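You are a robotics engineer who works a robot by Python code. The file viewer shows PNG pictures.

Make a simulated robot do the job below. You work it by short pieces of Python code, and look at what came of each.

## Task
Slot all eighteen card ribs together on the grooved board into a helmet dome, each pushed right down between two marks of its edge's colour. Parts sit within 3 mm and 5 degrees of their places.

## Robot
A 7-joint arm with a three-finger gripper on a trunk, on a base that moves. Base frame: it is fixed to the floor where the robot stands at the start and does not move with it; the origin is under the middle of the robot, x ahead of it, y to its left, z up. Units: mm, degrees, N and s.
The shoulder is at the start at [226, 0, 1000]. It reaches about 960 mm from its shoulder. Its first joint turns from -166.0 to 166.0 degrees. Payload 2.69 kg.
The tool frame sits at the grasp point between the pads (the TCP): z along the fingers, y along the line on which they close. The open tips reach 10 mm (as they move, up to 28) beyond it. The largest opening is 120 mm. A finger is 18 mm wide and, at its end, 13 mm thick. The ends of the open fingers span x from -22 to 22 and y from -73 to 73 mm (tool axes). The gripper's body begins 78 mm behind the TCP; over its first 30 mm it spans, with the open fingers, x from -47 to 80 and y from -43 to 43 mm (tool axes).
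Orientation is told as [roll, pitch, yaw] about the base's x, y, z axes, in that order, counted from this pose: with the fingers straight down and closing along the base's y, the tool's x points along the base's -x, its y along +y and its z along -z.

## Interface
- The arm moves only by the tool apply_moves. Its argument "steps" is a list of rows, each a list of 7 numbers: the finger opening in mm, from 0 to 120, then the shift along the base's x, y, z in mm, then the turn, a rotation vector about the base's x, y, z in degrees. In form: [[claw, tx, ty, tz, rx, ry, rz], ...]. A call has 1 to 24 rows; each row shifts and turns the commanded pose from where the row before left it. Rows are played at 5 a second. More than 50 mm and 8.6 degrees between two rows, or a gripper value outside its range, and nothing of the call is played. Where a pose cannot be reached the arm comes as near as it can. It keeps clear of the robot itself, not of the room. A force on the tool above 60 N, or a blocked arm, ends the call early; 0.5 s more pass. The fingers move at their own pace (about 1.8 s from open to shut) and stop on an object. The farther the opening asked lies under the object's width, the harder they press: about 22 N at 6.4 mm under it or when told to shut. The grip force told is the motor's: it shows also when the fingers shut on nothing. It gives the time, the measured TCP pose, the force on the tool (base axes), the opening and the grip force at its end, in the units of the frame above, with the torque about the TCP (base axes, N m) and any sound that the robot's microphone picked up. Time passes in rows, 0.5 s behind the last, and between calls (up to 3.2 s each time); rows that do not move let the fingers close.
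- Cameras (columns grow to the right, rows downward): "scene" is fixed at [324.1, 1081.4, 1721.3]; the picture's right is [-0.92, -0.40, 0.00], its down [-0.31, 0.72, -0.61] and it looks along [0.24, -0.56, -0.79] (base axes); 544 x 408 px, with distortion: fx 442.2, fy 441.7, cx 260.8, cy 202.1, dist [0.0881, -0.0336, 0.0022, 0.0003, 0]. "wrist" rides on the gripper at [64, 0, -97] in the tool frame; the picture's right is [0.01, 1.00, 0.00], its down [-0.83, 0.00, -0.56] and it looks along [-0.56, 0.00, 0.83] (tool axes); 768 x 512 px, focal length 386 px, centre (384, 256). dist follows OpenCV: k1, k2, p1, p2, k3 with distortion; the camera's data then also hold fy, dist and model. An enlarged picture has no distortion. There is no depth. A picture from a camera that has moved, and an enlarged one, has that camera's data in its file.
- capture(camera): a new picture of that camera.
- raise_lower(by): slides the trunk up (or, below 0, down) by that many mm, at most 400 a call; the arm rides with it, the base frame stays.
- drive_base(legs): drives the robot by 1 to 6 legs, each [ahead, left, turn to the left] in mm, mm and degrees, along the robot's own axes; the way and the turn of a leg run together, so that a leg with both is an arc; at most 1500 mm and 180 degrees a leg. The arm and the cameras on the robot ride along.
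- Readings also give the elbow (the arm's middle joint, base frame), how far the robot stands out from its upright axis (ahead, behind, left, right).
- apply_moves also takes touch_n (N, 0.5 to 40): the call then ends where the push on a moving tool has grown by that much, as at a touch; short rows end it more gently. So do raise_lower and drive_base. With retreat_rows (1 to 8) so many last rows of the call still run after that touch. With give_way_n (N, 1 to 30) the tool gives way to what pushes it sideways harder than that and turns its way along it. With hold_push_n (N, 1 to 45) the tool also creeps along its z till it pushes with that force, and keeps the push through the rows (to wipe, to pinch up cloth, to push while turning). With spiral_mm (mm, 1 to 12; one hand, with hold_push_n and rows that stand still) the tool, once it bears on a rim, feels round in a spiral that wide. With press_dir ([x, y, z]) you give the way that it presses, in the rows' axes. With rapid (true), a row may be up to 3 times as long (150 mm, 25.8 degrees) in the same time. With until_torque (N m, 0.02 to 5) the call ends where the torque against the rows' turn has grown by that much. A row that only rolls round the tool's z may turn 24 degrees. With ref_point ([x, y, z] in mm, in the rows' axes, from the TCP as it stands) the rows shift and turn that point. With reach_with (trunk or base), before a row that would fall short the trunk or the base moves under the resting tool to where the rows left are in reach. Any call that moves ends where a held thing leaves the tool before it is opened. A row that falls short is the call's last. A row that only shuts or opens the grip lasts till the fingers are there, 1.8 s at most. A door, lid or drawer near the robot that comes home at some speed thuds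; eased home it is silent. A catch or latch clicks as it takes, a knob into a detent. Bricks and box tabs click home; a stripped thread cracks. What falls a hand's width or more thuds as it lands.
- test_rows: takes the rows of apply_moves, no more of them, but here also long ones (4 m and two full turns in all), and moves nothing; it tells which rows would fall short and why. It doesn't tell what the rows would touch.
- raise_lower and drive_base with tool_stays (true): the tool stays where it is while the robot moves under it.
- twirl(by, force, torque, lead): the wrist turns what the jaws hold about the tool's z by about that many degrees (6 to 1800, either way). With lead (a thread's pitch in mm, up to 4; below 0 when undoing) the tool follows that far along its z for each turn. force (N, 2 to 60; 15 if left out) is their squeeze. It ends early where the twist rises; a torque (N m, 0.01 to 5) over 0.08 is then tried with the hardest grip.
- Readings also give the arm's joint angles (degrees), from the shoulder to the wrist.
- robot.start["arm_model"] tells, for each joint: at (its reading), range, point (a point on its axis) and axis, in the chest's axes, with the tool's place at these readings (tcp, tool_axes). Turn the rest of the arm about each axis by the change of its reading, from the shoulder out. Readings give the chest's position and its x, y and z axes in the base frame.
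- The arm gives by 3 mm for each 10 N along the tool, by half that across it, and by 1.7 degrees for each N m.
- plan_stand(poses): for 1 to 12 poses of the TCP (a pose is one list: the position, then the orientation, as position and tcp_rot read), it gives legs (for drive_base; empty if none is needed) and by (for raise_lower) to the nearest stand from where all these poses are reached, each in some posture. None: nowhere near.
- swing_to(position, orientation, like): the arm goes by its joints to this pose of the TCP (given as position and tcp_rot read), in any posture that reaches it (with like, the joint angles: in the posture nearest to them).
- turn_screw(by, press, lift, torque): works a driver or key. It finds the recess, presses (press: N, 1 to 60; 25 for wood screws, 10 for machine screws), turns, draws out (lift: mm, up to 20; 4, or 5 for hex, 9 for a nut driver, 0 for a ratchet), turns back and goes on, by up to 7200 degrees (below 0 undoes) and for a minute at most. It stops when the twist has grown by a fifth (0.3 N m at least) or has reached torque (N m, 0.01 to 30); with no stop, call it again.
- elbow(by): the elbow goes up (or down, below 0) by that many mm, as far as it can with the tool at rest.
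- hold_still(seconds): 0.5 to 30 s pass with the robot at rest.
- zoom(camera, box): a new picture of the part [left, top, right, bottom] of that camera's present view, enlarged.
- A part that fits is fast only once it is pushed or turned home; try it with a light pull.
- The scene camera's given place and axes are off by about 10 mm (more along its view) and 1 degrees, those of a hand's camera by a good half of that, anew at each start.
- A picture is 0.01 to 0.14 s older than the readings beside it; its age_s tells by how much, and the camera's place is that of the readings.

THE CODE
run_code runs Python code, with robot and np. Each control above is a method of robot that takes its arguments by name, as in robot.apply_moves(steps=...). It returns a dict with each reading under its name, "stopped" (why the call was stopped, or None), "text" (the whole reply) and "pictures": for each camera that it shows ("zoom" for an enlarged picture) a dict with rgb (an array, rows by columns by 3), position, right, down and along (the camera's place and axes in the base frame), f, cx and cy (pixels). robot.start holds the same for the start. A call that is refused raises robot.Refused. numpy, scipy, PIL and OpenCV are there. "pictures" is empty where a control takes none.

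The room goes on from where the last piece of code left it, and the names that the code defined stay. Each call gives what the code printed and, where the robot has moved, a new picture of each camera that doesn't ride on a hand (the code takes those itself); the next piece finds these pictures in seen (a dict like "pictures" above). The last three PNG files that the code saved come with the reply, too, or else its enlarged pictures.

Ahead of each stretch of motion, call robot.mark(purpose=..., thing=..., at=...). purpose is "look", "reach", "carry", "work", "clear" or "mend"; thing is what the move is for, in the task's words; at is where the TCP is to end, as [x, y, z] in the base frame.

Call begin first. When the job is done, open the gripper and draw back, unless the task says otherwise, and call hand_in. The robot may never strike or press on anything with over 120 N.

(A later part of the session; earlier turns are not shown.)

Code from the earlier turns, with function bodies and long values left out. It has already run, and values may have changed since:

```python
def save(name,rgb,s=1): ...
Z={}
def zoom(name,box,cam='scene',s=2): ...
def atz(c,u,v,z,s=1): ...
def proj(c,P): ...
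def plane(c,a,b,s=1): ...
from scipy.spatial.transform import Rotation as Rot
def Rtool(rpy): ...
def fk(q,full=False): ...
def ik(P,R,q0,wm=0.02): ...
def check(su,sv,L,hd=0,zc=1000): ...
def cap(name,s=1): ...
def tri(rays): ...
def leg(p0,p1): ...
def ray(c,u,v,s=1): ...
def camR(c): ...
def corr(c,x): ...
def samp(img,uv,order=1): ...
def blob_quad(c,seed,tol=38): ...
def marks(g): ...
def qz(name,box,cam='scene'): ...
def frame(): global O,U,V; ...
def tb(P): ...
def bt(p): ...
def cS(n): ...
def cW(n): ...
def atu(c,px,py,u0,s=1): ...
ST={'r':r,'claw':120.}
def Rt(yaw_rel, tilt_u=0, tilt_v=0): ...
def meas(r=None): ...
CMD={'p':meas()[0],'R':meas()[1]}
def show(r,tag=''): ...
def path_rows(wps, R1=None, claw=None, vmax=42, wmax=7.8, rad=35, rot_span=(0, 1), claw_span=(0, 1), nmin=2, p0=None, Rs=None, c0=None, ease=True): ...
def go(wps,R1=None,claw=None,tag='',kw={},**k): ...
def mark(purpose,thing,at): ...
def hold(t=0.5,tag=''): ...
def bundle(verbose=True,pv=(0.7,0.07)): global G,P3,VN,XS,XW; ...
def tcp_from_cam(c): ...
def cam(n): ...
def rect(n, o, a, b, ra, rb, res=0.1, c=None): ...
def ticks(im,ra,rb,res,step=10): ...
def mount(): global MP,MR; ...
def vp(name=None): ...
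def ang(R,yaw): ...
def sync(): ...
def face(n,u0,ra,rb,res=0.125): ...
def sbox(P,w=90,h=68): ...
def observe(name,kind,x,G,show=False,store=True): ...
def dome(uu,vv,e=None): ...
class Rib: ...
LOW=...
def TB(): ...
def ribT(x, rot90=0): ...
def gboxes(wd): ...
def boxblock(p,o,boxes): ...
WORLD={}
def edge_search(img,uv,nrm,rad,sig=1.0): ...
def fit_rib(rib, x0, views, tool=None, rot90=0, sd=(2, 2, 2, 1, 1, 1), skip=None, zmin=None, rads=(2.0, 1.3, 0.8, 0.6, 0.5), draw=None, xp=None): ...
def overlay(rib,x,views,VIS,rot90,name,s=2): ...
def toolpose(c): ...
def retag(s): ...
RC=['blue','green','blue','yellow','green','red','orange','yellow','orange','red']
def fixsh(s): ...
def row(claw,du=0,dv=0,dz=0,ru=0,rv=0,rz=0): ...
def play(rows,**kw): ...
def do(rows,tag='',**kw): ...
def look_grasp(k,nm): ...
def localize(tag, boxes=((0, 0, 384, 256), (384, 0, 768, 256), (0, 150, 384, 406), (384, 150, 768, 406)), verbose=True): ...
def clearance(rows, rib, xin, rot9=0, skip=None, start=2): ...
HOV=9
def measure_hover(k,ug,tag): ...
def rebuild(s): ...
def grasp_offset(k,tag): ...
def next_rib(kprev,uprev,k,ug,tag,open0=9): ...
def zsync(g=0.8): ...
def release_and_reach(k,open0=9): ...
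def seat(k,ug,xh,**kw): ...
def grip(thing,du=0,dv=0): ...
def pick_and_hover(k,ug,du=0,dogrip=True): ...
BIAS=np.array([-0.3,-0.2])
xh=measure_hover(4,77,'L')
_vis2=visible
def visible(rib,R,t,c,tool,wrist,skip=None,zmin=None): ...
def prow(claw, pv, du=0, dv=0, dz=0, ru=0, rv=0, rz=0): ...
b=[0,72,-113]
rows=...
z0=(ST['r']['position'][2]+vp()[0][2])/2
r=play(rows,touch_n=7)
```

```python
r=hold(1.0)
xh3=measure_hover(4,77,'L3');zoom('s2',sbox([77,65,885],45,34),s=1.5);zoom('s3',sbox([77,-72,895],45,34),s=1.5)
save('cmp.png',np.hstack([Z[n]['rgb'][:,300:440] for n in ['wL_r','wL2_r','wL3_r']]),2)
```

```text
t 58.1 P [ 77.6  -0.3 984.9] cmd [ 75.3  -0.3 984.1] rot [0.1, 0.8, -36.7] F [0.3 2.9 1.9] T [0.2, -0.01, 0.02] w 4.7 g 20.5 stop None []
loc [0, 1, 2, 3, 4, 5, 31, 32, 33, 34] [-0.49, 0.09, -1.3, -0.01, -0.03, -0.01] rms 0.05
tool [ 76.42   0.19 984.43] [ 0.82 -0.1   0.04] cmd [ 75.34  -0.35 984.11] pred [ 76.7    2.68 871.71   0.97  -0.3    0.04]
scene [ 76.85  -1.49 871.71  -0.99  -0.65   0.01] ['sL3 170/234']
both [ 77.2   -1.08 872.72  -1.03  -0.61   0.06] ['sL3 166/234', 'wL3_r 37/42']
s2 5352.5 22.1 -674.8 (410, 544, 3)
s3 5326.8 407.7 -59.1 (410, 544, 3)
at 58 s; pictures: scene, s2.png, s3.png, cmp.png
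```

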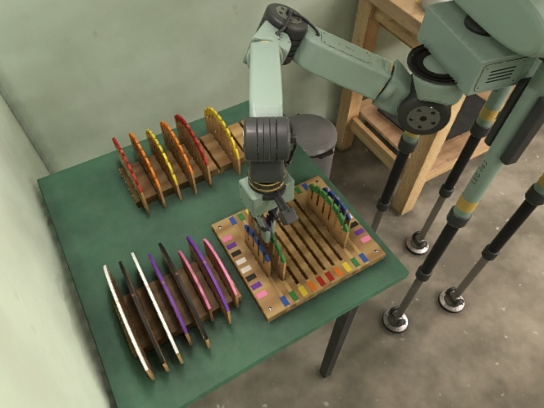

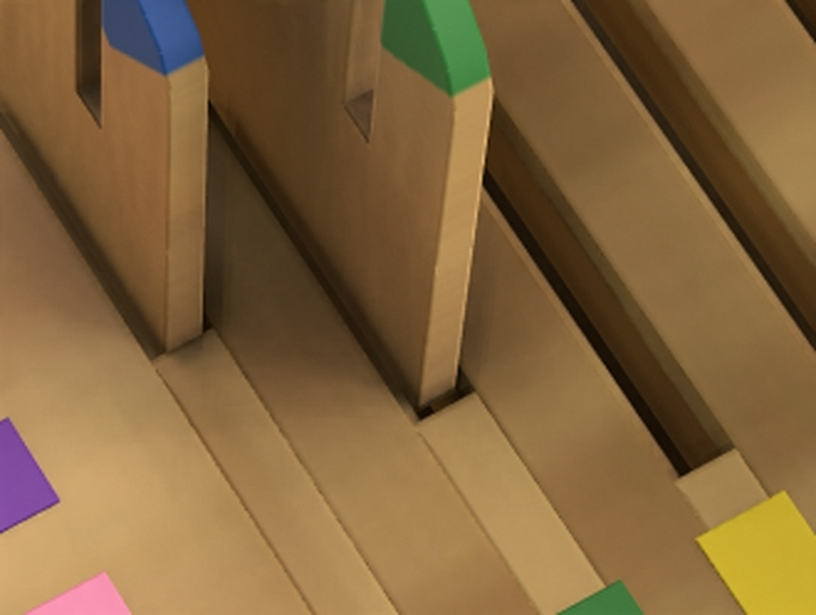

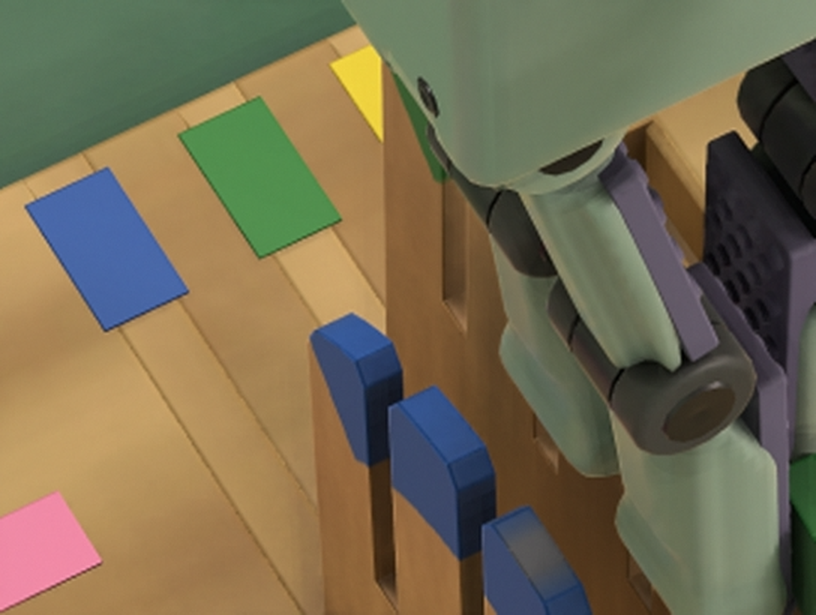

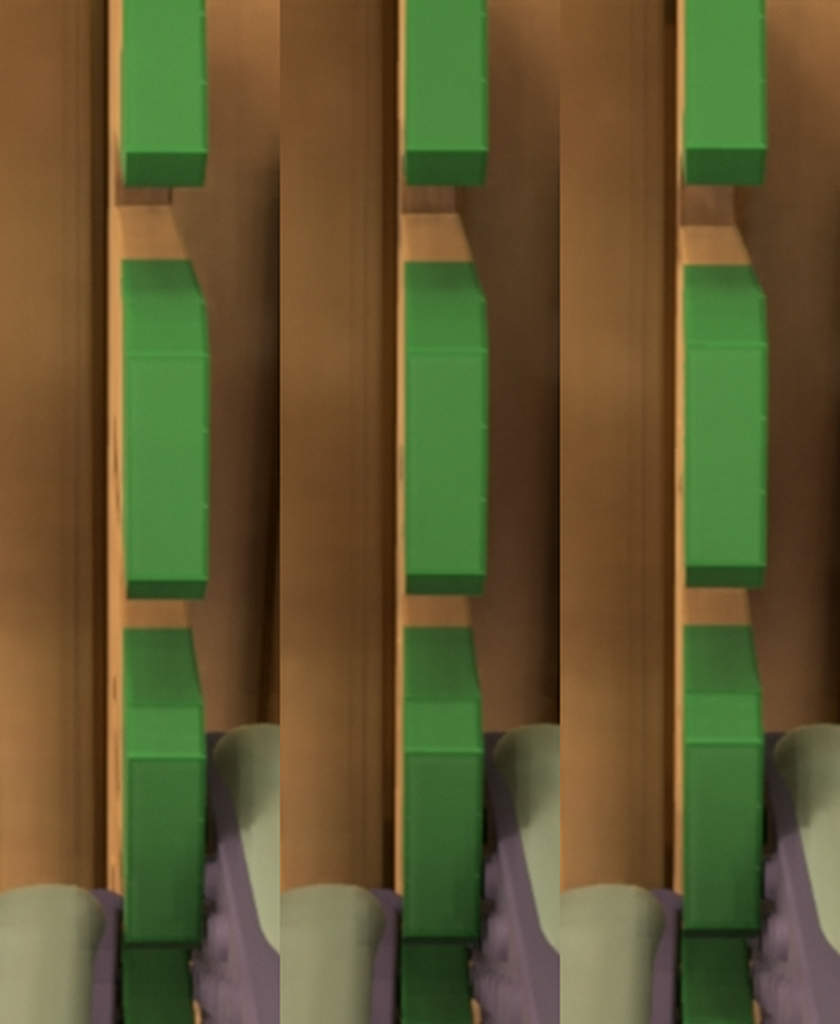

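```python
mark('mend','green rib',tb(CMD['p'])+[0,3.2,0.6])
r=play([row(0,dv=1.6,dz=0.6),row(0,dv=1.6),row(0),row(0),row(0)]);show(r)
zoom('s2',sbox([77,65,885],45,34),s=1.5)
tl=localize('L4');print(tb(tl[0]),ang(tl[1],-90).tolist())
```

```text
t 59.2 P [ 78.6   2.1 984.8] cmd [ 75.3   2.9 984.7] rot [0.0, 0.4, -36.7] F [-0.3  0.   0.5] T [-0.01, -0.03, -0.04] w 4.7 g 21.0 stop None []
s2 5352.5 22.1 -674.8 (410, 544, 3)
loc [0, 1, 2, 3, 4, 5, 30, 31, 32, 33, 34] [0.36, -0.09, -0.14, 0.03, -0.09, 0.07] rms 0.05
[ 77.1   2.9 984.2] [0.43, -0.03, 0.01]
at 59 s; pictures: scene, s2.png
```

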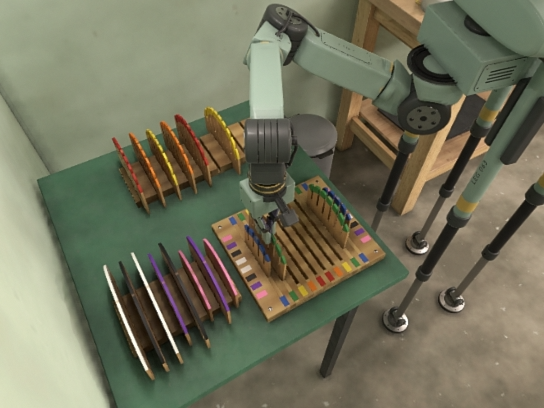

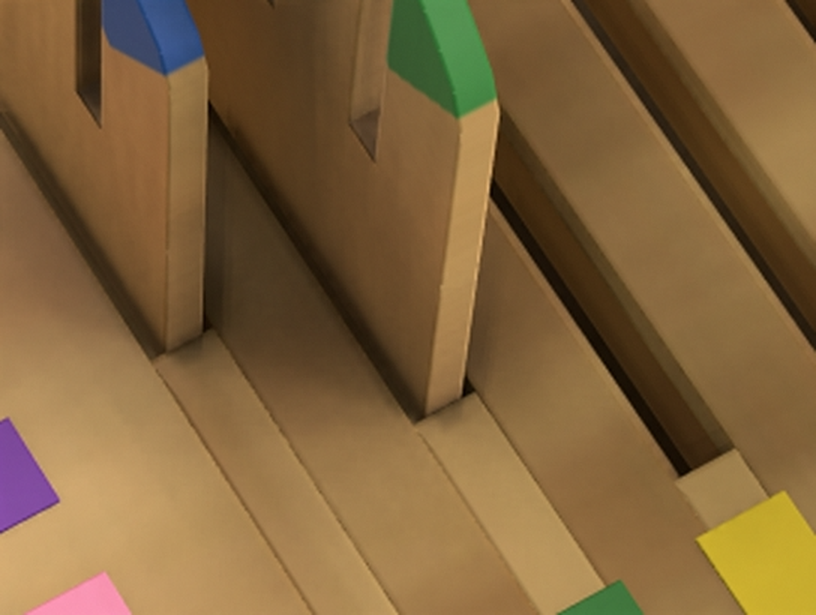

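```python
b=[0,70,-110]
mark('mend','green rib',tb(CMD['p'])+[0,-2.5,-12])
rows=[prow(0,b,dv=0.3,ru=0.65),prow(0,b,ru=0.65,dz=-0.5)]+[row(0,dz=-2,dv=-0.2)]*3+[row(0,dz=-1.5)]*6
z0=(ST['r']['position'][2]+vp()[0][2])/2
r=play(rows,touch_n=7);show(r,'seat');print(z0-(ST['r']['position'][2]+vp()[0][2])/2)
xh3=measure_hover(4,77,'L5')
```

```text
seat t 62.0 P [ 77.2  -1.4 973. ] cmd [ 75.3   0.1 973.2] rot [0.0, 1.8, -36.7] F [ 1.3 -1.7  0.5] T [0.1, -0.01, 0.0] w 4.7 g 20.9 stop stopped in row 11: the force on the tool changed by as much as was asked; the commanded pose now lies on the row's line, as far along as the tool got []
11.259190354022621
loc [0, 1, 2, 3, 4, 5, 31, 32, 33, 34] [-0.43, -0.79, -0.12, 0.03, -0.05, 0.0] rms 0.06
tool [ 77.1   -0.81 973.08] [ 1.83  0.02 -0.01] cmd [ 75.34   0.07 973.22] pred [ 77.15   3.63 860.36   1.98  -0.18  -0.01]
scene [ 76.8    0.17 860.36   0.51  -0.3   -0.15] ['sL5 157/232']
both [ 77.21   0.65 861.55   0.45  -0.26  -0.08] ['sL5 157/231', 'wL5_r 36/42']
at 62 s; pictures: scene, fit.png, s.png
```

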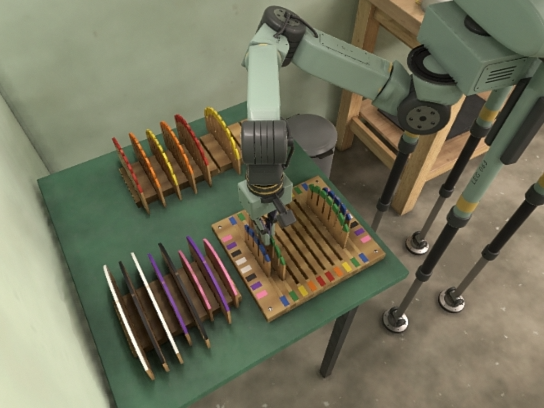

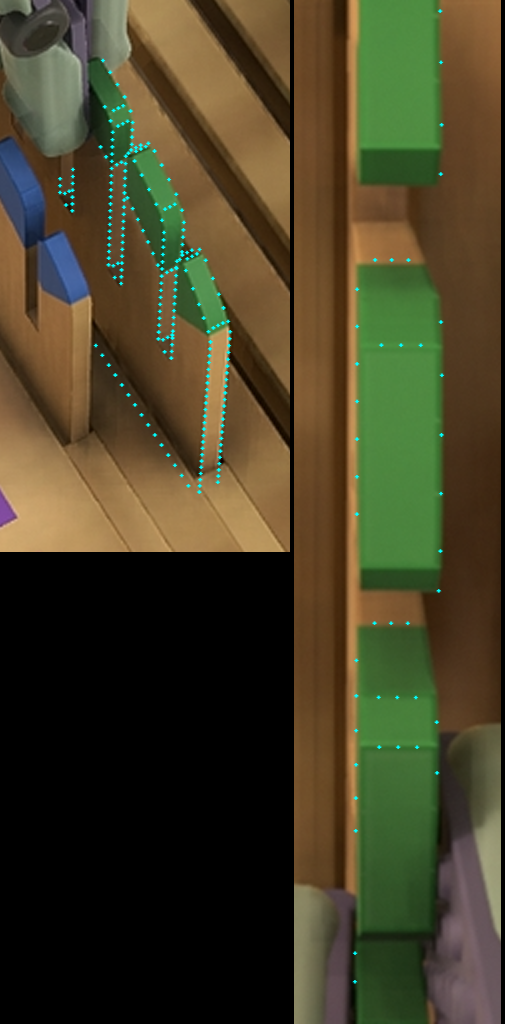

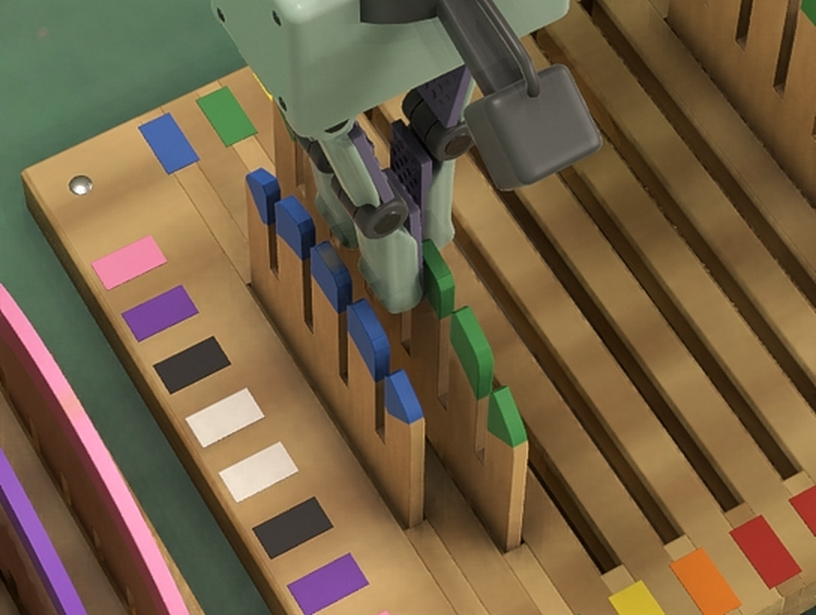

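```python
def visible(rib,R,t,c,tool,wrist,skip=None,zmin=None):
    m=_vis2(rib,R,t,c,tool,wrist,skip,zmin);o=R.T@(c['position']-t);gr=np.abs(o[0])/np.linalg.norm(o-[0,0,rib.H*0.7])
    if gr<0.1 and rib.kind=='low':
        s_=rib.E[:,1];cs=np.array(rib.sl);cn=cs[np.abs(s_[:,None]-cs).argmin(1)];faces=np.sign(cn-s_)==np.sign(o[1]-s_)
        m&=~((rib.T[:,0]==1)&(np.abs(s_-cn)<5.5)&(~faces|((rib.E[:,2]<46)&(cn!=55))))
    return m
TH=1.7;AIN=1.2
def pick_and_hover(k,ug,du=0,dogrip=True):
    rib,x,_=WORLD['L%d'%k]
    if dogrip: grip(RC[k]+' rib',du)
    p=tb(CMD['p']);tgt=np.array([ug+BIAS[0],BIAS[1]-AIN+np.radians(TH)*(rib.H+2),p[2]+(874.4+HOV-859.0)])
    for zl,va,vb in [(45,0.25,0.6),(60,0.3,0.5),(100,.3,.6),(130,.3,.6),(150,0.3,0.7),(165,0.2,0.8),(175,0.1,0.9)]:
        zs=p[2]+zl
        W=[[p[0],p[1],p[2]+45],[p[0],p[1]*(1-va),zs],[tgt[0],p[1]*(1-vb),zs],[tgt[0],tgt[1],min(zs,tgt[2]+25+(zs-tgt[2])*0.4)],tgt]
        rows=path_rows([bt(w_) for w_ in W],Rt(-90,-0.2-TH),0,vmax=42,rad=[22,50,50,16],rot_span=(0.2,0.9))
        cl=clearance(rows,rib,x,0,'L%d'%k)
        if cl[0]>14.5: break
    print('lift',zl,'rows',len(rows),'clear',cl)
    assert cl[0]>14.5
    t=robot.test_rows(steps=[[float(a) for a in q] for q in rows[:24]])['text'];assert 'every row' in t,t
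    mark('carry',RC[k]+' rib',[ug,0,tgt[2]-HOV-13]);r=do(rows,'hover');del WORLD['L%d'%k]
    return r
def seat(k,ug,xh,bpress=1.1):
    rib=LOW[RC[k]];p=tb(CMD['p']);du=ug-xh[0];dv=-AIN-xh[1];assert abs(du)<3 and abs(dv)<3.5
    rv,rz=[-a if abs(a)>0.15 else 0 for a in xh[4:6]];H=rib.H+2;th=-xh[3];assert 1<th<2.6
    low=xh[2]-np.radians(th)*rib.L-874.4;dep=xh[2]-861.2;mark('carry',RC[k]+' rib',[p[0]+du,p[1]+dv-np.radians(th)*H+AIN,p[2]-dep])
    d1=low+2.8;b=[0,rib.L-np.radians(th)*H,-H+1]
    rows=[prow(0,[0,0,-H],du,dv,-d1*0.25,rv=rv,rz=rz),row(0,dz=-d1*0.4),row(0,dz=-d1*0.35),row(0,dv=(AIN+bpress)/2),row(0,dv=(AIN+bpress)/2),prow(0,b,ru=th/2,dz=-0.3),prow(0,b,ru=th/2,dz=-0.7),row(0,dz=-2.5),row(0,dz=-2.5,dv=-bpress/2),row(0,dz=-2,dv=-bpress/2)]+[row(0,dz=-1.5)]*5
    z0=(ST['r']['position'][2]+vp()[0][2])/2
    r=play(rows,touch_n=7);show(r,'seat');wd=z0-(ST['r']['position'][2]+vp()[0][2])/2;print('went down',round(wd,1),'of',round(dep,1))
    assert r['stopped'] and abs(wd-dep)<2.6
    return r
BIAS=np.array([-0.7,-0.2])
xh=next_rib(4,77,3,-55,'M')
```

```text
let go t 63.2 P [  78.2    0.3 1000.3] cmd [  75.3    0.1 1001.2] rot [0.0, 1.8, -36.7] F [0.3 0.8 0.8] T [0.03, -0.01, -0.02] w 8.0 g 0.1 stop None []
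dz -0.6
at grasp t 66.1 P [  17.9 -330.1  980.9] cmd [  14.7 -330.6  981.2] rot [0.1, 0.3, -36.7] F [-0.9  0.3  0.7] T [-0.01, 0.02, 0.01] w 17.9 g 0.1 stop None []
placed [75.45, -1.67, 858.72, -0.02, 0.42, 0.13] ['sMp 318/508']
rib [  16.9 -330.6  859.7    0.1   -0.8    0.1] ['wMg 87/105'] tool [  16.5 -330.4  981.4] off u -1.02 v -0.24
grip t 67.2 P [  17.8 -329.8  981.3] cmd [  14.1 -330.6  981.2] rot [0.1, 0.3, -36.7] F [-0.3  1.1  0.1] T [-0.03, -0.05, 0.0] w 4.6 g 20.6 stop None []
lift 45 rows 13 clear (np.float64(17.3), 9, 'L1')
hover t 70.3 P [ -54.8    2.4 1005.1] cmd [ -55.7    2.2 1005.6] rot [0.0, -1.5, -36.6] F [ 0.6  0.3 -0.3] T [-0.01, -0.04, 0.0] w 4.6 g 20.7 stop None []
loc [7, 8, 25, 26] [-0.59, 0.05, -0.81, -0.0, -0.02, 0.01] rms 0.05
tool [ -55.51    2.68 1004.49] [-1.5  -0.09  0.08] cmd [ -55.7     2.22 1005.63] pred [-55.21   0.45 883.06  -1.35  -0.29   0.08]
scene [-55.1   -0.99 883.07  -1.57  -0.28   0.07] ['sM 373/467']
both [-55.19  -1.08 882.89  -1.53  -0.3    0.09] ['sM 373/467', 'wM_r 35/42']
at 70 s; pictures: scene, wMg.png, fit.png, s.png
```

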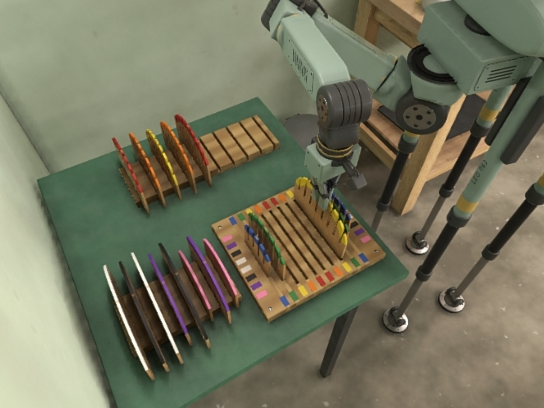

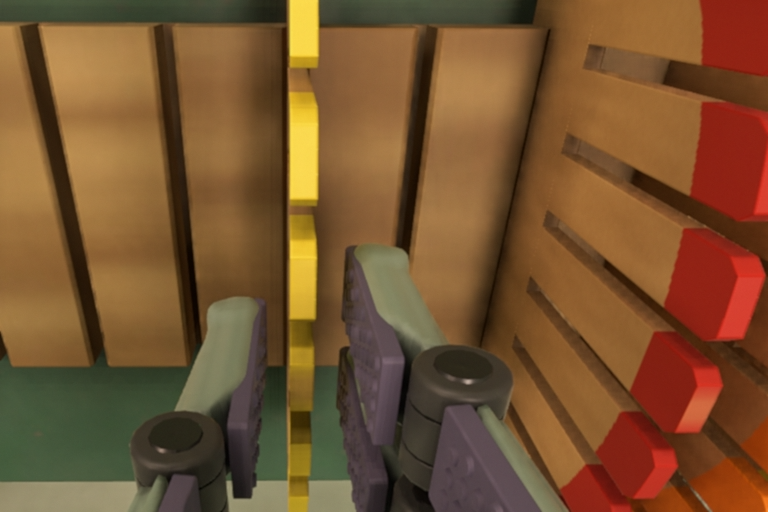

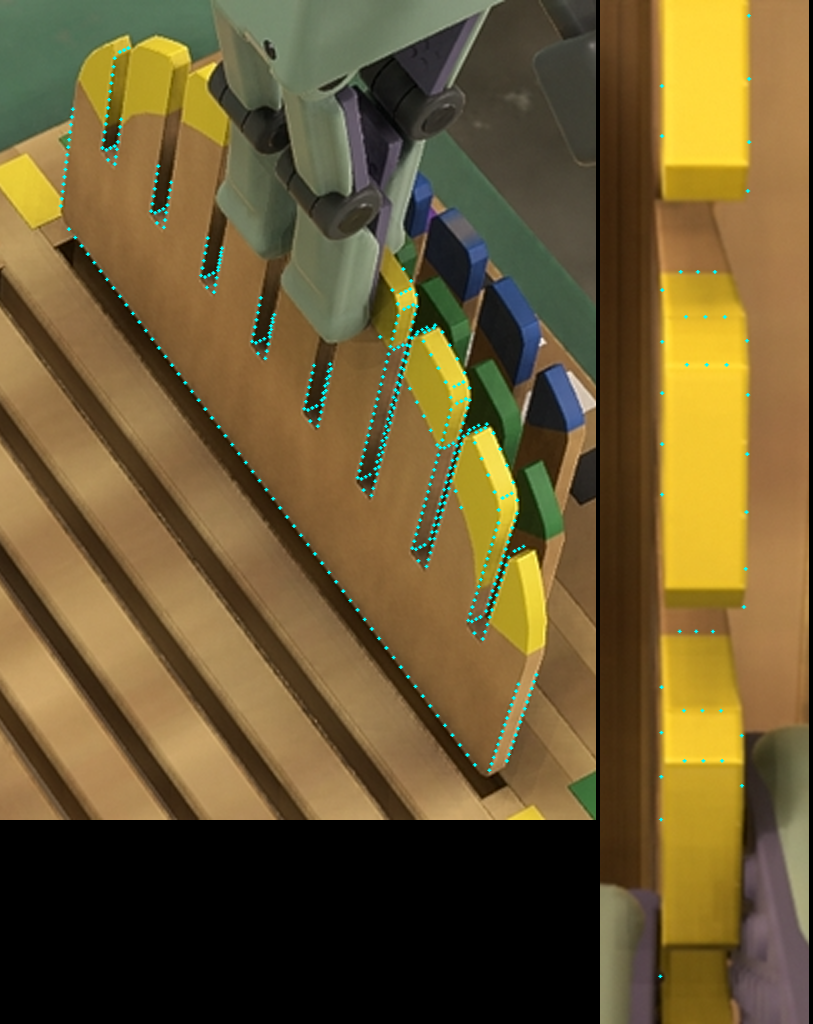

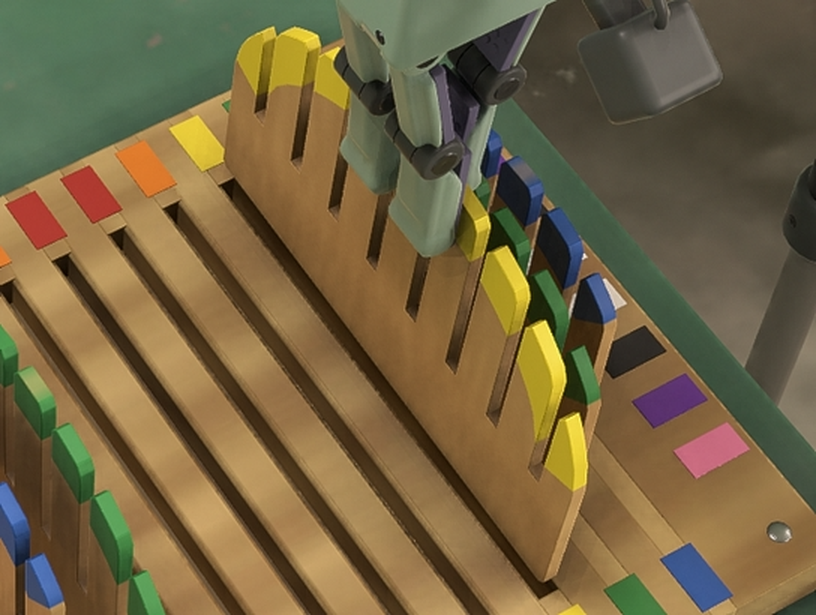

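```python
INH=np.array([0,-0.3,0.3])
seat(3,-55,xh);xh=next_rib(3,-55,7,55,'N')
```

```text
seat t 74.0 P [-52.4   0.8 983.6] cmd [-54.9   0.1 982.7] rot [0.1, 0.1, -36.7] F [-0.5 -1.1  0.9] T [0.09, -0.03, 0.0] w 4.6 g 20.9 stop stopped in row 15: the force on the tool changed by as much as was asked; the commanded pose now lies on the row's line, as far along as the tool got []
went down 21.8 of 21.7
let go t 75.2 P [ -53.5    1.  1010.5] cmd [ -54.9    0.1 1010.7] rot [0.1, 0.1, -36.7] F [-0.6  0.2  0. ] T [0.03, -0.02, 0.01] w 7.9 g 0.1 stop None []
dz 0.0
at grasp t 78.3 P [ 175.7 -329.4  979.5] cmd [ 174.4 -330.6  981.2] rot [0.1, 0.1, -36.8] F [-0.6  0.6  0.3] T [0.01, -0.0, -0.03] w 17.4 g 0.2 stop None []
placed [-54.03, 1.08, 862.39, 0.29, -0.23, -0.01] ['sNp 533/694']
rib [ 176.7 -330.6  859.7    0.3   -0.7    0.2] ['wNg 78/89'] tool [ 174.8 -331.   979.4] off u 0.5 v 0.4
grip t 79.5 P [ 176.6 -330.1  980.5] cmd [ 175.3 -330.6  981.2] rot [0.1, 0.1, -36.8] F [-0.3  0.7  0.5] T [0.0, 0.0, 0.0] w 4.7 g 20.9 stop None []
lift 150 rows 16 clear (np.float64(18.2), 15, 'L4')
hover t 83.1 P [  57.     2.6 1005.1] cmd [  54.3    2.2 1005.6] rot [-0.1, -1.5, -36.8] F [ 0.1 -0.1 -0.3] T [-0.03, -0.03, 0.0] w 4.7 g 21.0 stop None []
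loc [3, 34] [-0.2, -0.99, -0.37, 0.05, -0.01, -0.0] rms 0.0
tool [  54.78    2.67 1005.27] [-1.54  0.01 -0.08] cmd [  54.3     2.22 1005.63] pred [ 54.87  -0.54 883.84  -1.39  -0.19  -0.08]
scene [ 54.41   0.16 883.84  -1.17  -0.01  -0.16] ['sN 211/284']
both [ 54.44   0.26 883.97  -1.12  -0.01  -0.18] ['sN 212/284', 'wN_r 40/40']
at 83 s; pictures: scene, wNg.png, fit.png, s.png
```

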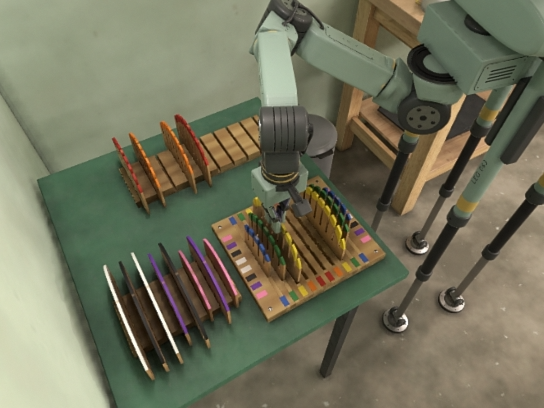

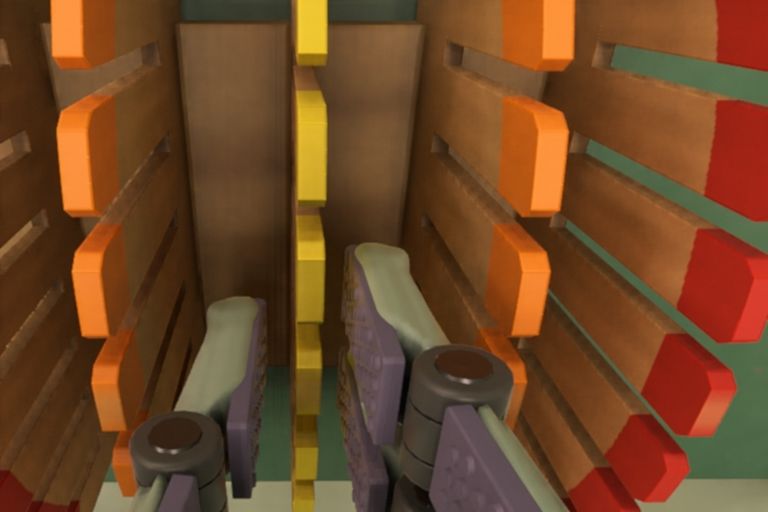

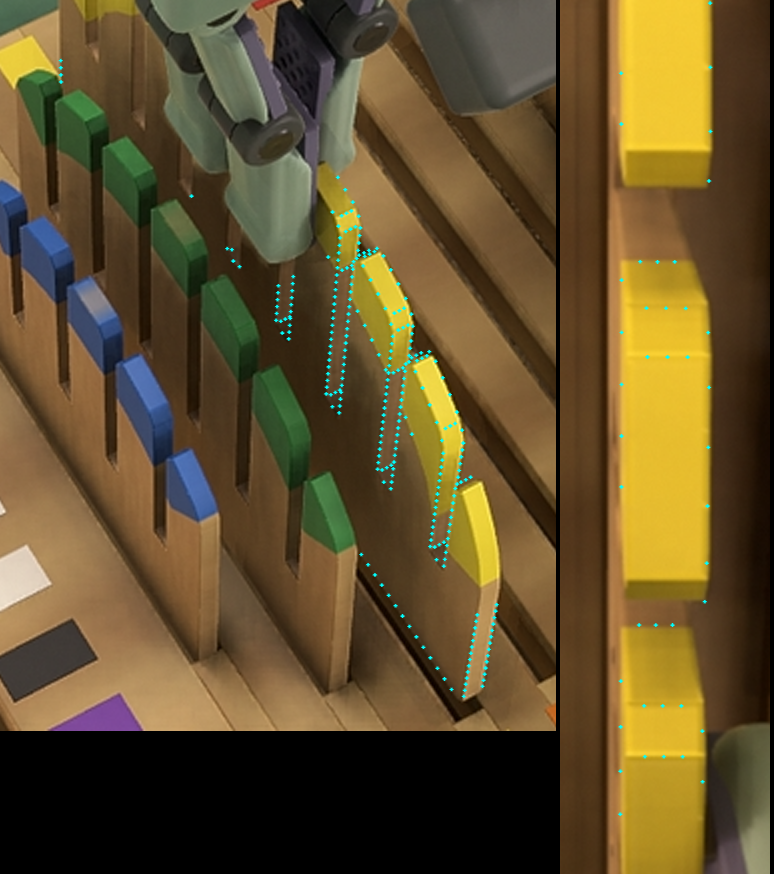

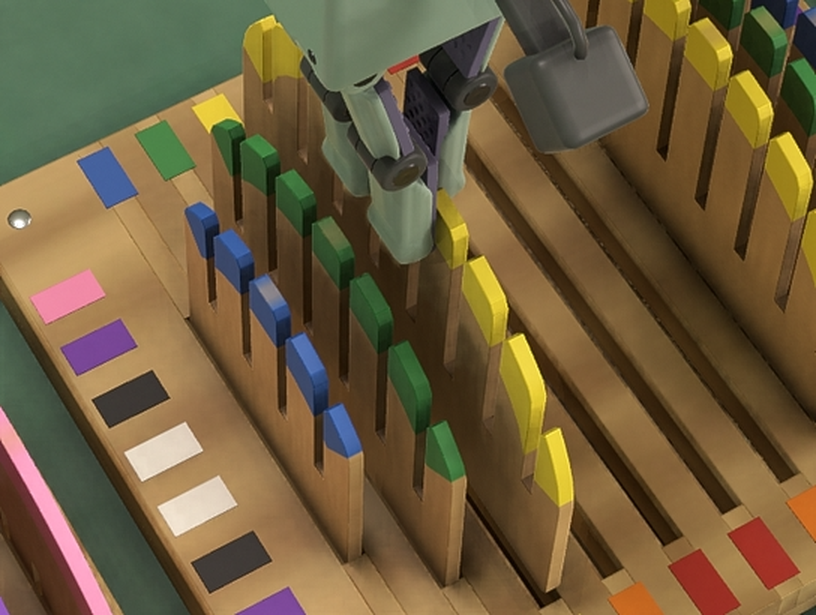

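```python
def seat(k,ug,xh,bpress=1.1):
    rib=LOW[RC[k]];p=tb(CMD['p']);du=ug-xh[0];dv=-AIN-xh[1];assert abs(du)<3 and abs(dv)<3.5
    rv,rz=[-a if abs(a)>0.15 else 0 for a in xh[4:6]];H=rib.H+2;th=max(-xh[3],1.6);ru=-th-xh[3];assert th<2.6 and abs(ru)<1
    low=xh[2]-np.radians(th)*rib.L-874.4;dep=xh[2]-861.2;mark('carry',RC[k]+' rib',[p[0]+du,p[1]+dv+np.radians(xh[3])*H+AIN,p[2]-dep])
    d1=low+2.8;b=[0,rib.L-np.radians(th)*H,-H+1]
    rows=[prow(0,[0,0,-H],du,dv,-d1*0.25,ru=ru,rv=rv,rz=rz),row(0,dz=-d1*0.4),row(0,dz=-d1*0.35),row(0,dv=(AIN+bpress)/2),row(0,dv=(AIN+bpress)/2),prow(0,b,ru=th/2,dz=-0.3),prow(0,b,ru=th/2,dz=-0.7),row(0,dz=-2.5),row(0,dz=-2.5,dv=-bpress/2),row(0,dz=-2.5,dv=-bpress/2)]+[row(0,dz=-1.5)]*6
    z0=(ST['r']['position'][2]+vp()[0][2])/2
    r=play(rows,touch_n=7);show(r,'seat');wd=z0-(ST['r']['position'][2]+vp()[0][2])/2;print('went down',round(wd,1),'of',round(dep,1))
    assert r['stopped'] and abs(wd-dep)<2.6
    return r
TH=1.9
seat(7,55,xh);xh=next_rib(7,55,6,-33,'O')
```

```text
seat t 86.7 P [ 56.5   0.9 982.8] cmd [ 54.9  -0.4 982.6] rot [0.2, 0.0, -36.9] F [ 1.2 -0.4  1.6] T [-0.02, -0.03, -0.02] w 4.7 g 20.2 stop stopped in row 15: the force on the tool changed by as much as was asked; the commanded pose now lies on the row's line, as far along as the tool got []
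went down 22.8 of 22.8
let go t 87.9 P [  56.2    0.9 1010.8] cmd [  54.9   -0.4 1010.6] rot [0.0, -0.5, -36.9] F [-0.1  0.4 -0.4] T [0.01, 0.01, -0.02] w 8.0 g 0.0 stop None []
dz -0.1
at grasp t 90.7 P [ 137.1 -329.3  985.6] cmd [ 134.5 -330.6  986.5] rot [0.1, 0.3, -37.0] F [ 0.1 -0.1 -0.6] T [0.0, 0.03, 0.03] w 17.6 g 0.0 stop None []
placed [54.0, -0.37, 860.19, 0.0, 0.21, -0.11] ['sOp 382/552']
rib [ 136.1 -329.   862.2   -0.    -0.7    0. ] ['wOg 57/91'] tool [ 135.3 -332.   984.9] off u -0.53 v 2.98
grip t 91.9 P [ 137.3 -328.8  985.7] cmd [ 134.5 -330.6  986.5] rot [0.2, 0.3, -37.0] F [0.  0.3 0.9] T [-0.01, 0.01, 0.01] w 5.4 g 20.3 stop None []
lift 150 rows 17 clear (np.float64(16.7), 12, 'L3')
hover t 95.7 P [ -31.4    4.5 1009.9] cmd [ -33.7    2.8 1010.9] rot [0.0, -1.7, -37.0] F [1.  0.4 0.4] T [0.01, -0.02, -0.01] w 4.7 g 21.3 stop None []
loc [26] [-0.6, 0.25, -0.1, -0.01, -0.03, -0.02] rms 0.01
tool [ -32.61    4.5  1010.33] [-1.67 -0.01 -0.29] cmd [ -33.7     2.82 1010.88] pred [-32.45   0.88 883.66  -1.52  -0.21  -0.29]
scene [-32.75   0.14 883.67  -1.63  -0.2   -0.2 ] ['sO 400/509']
both [-32.43   0.62 884.44  -1.44  -0.24  -0.25] ['sO 401/508', 'wO_r 35/40']
at 96 s; pictures: scene, wOg.png, fit.png, s.png
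```

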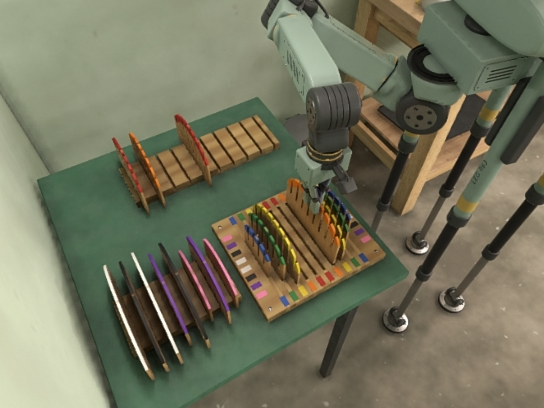

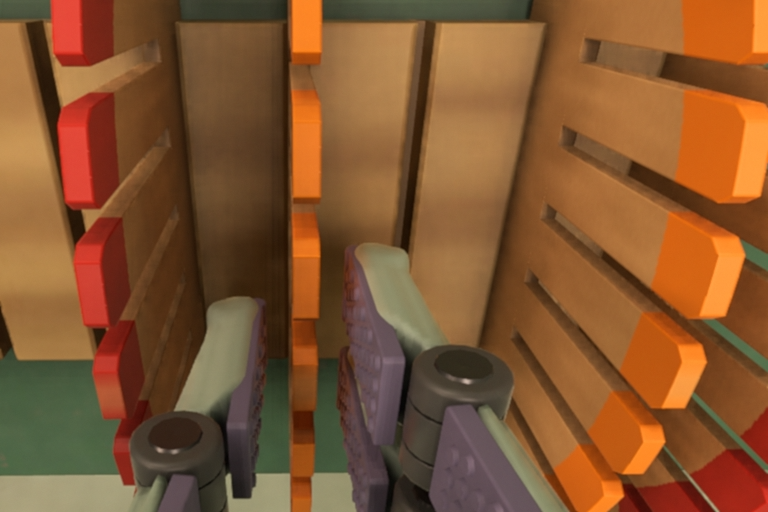

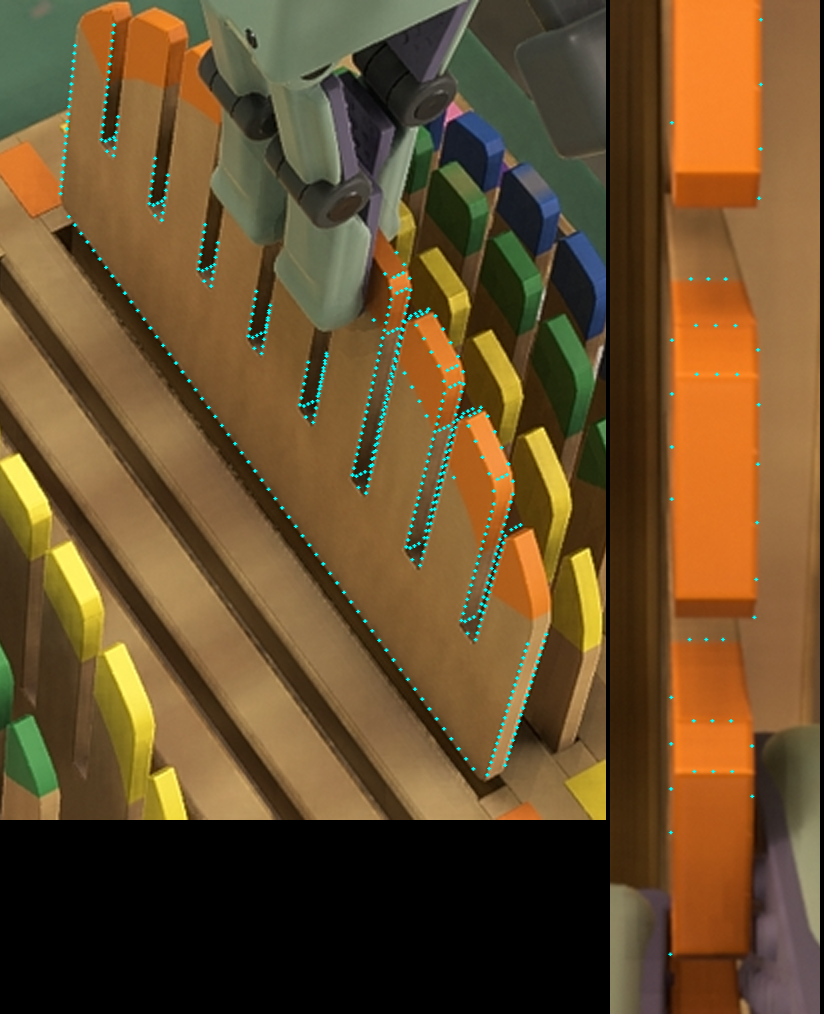

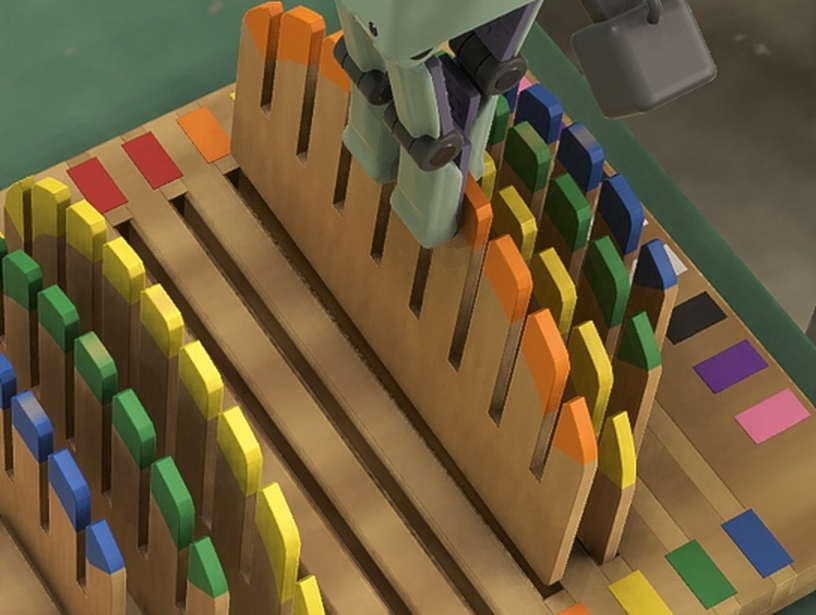

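```python
def zsync(g=0.8):
    p,R=vp();z=(ST['r']['position'][2]+2*p[2])/3;d=z-CMD['p'][2];CMD['p']=CMD['p']+[0,0,g*d]
    CMD['R']=Rot.from_rotvec(0.7*Rot.from_matrix(R@CMD['R'].T).as_rotvec()).as_matrix()@CMD['R'];return d
xh[:3]=[-32.55,0.45,884.1];BIAS=np.array([-0.8,-1.0])
seat(6,-33,xh);xh=next_rib(6,-33,8,33,'P')
```

```text
seat t 98.2 P [-31.9   0.9 997.9] cmd [-33.6   0.7 997.9] rot [0.0, -0.4, -36.6] F [0.3 0.4 0.5] T [-0.03, -0.02, 0.02] w 4.7 g 20.5 stop stopped in row 10: the force on the tool changed by as much as was asked; the commanded pose now lies on the row's line, as far along as the tool got []
went down 12.2 of 22.9
Traceback (most recent call last):
  File "code53", line 5, in <module>
    seat(6,-33,xh);xh=next_rib(6,-33,8,33,'P')
    ~~~~^^^^^^^^^^
  File "code52", line 9, in seat
    assert r['stopped'] and abs(wd-dep)<2.6
           ^^^^^^^^^^^^^^^^^^^^^^^^^^^^^^^^
AssertionError
at 98 s; pictures: scene
```

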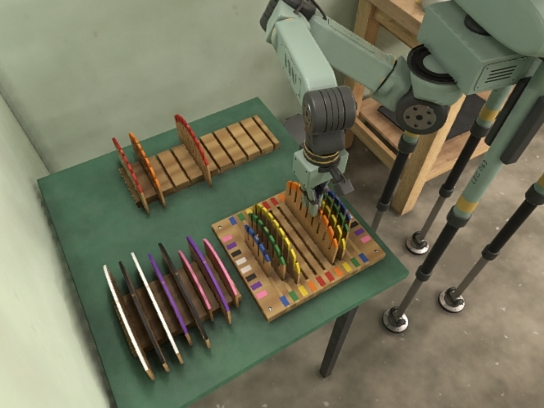

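```python
xh2=measure_hover(6,-33,'O2');zoom('s2',sbox([-33,90,885],45,34),s=1.5);zoom('s3',sbox([-33,-90,885],45,34),s=1.5)
save('cmp.png',np.hstack([Z[n]['rgb'][:,300:440] for n in ['wO_r','wO2_r']]),1.5)
```

```text
loc [26] [0.27, -0.1, 0.07, 0.0, 0.01, 0.01] rms 0.0
tool [-32.82   0.91 997.62] [-0.39 -0.04  0.1 ] cmd [-33.61   0.74 997.94] pred [-32.6    0.09 870.95  -0.24  -0.24   0.1 ]
scene [-32.56  -3.57 870.95  -1.76  -0.41   0.04] ['sO2 346/505']
both [-32.29  -3.27 871.58  -1.78  -0.41   0.  ] ['sO2 347/504', 'wO2_r 37/41']
s2 5339.6 -589.2 -491.6 (410, 544, 3)
s3 5314.0 -36.5 218.0 (410, 544, 3)
at 98 s; pictures: s2.png, s3.png, cmp.png
```

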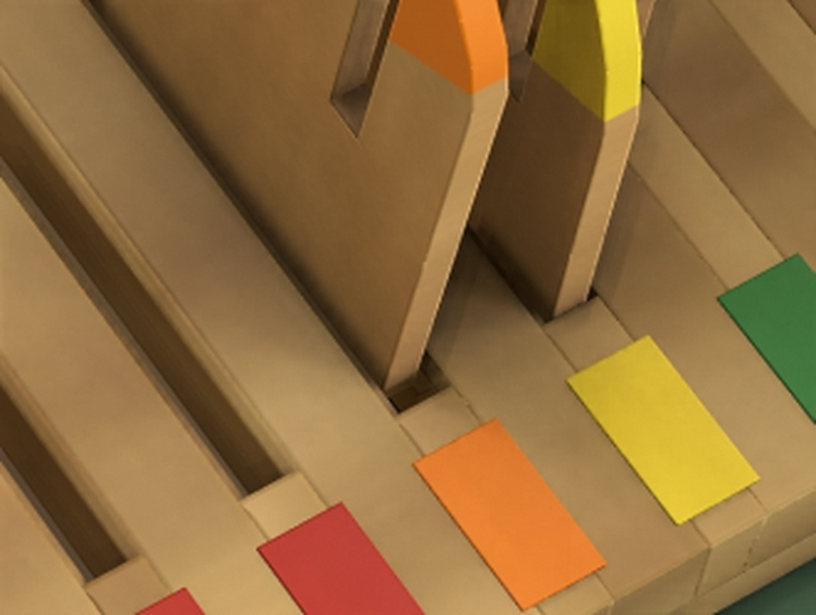

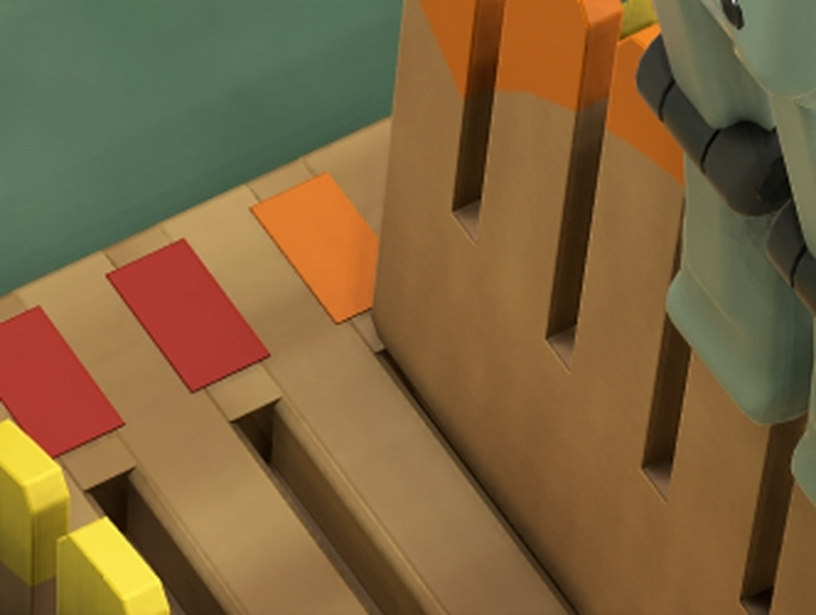

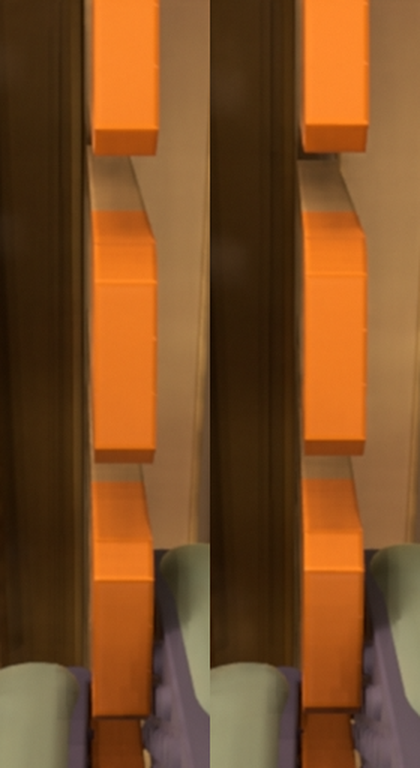

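```python
mark('mend','orange rib',tb(CMD['p'])+[0,5,0.6])
r=play([row(0,dv=1.5,dz=0.6),row(0,dv=1.8),row(0,dv=1.7),row(0),row(0),row(0)]);show(r)
xh2=measure_hover(6,-33,'O3');zoom('s2',sbox([-33,90,885],45,34),s=1.5)
```

```text
t 99.5 P [-30.9   6.1 997.9] cmd [-33.6   5.7 998.5] rot [0.0, -0.8, -36.8] F [ 0.1 -1.7  0.3] T [-0.2, -0.03, 0.0] w 4.7 g 20.4 stop None []
loc [26] [-0.29, -1.01, -0.62, 0.05, -0.03, 0.01] rms 0.01
tool [-33.02   5.44 996.7 ] [-0.77  0.06 -0.07] cmd [-33.61   5.74 998.54] pred [-33.01   3.79 870.03  -0.62  -0.14  -0.07]
scene [-32.91   0.3  870.03  -2.01  -0.54   0.13] ['sO3 341/503']
both [-32.55   0.73 871.77  -2.2   -0.36   0.04] ['sO3 347/503', 'wO3_r 36/41']
s2 5339.6 -589.2 -491.6 (410, 544, 3)
at 100 s; pictures: scene, fit.png, s.png, s2.png
```

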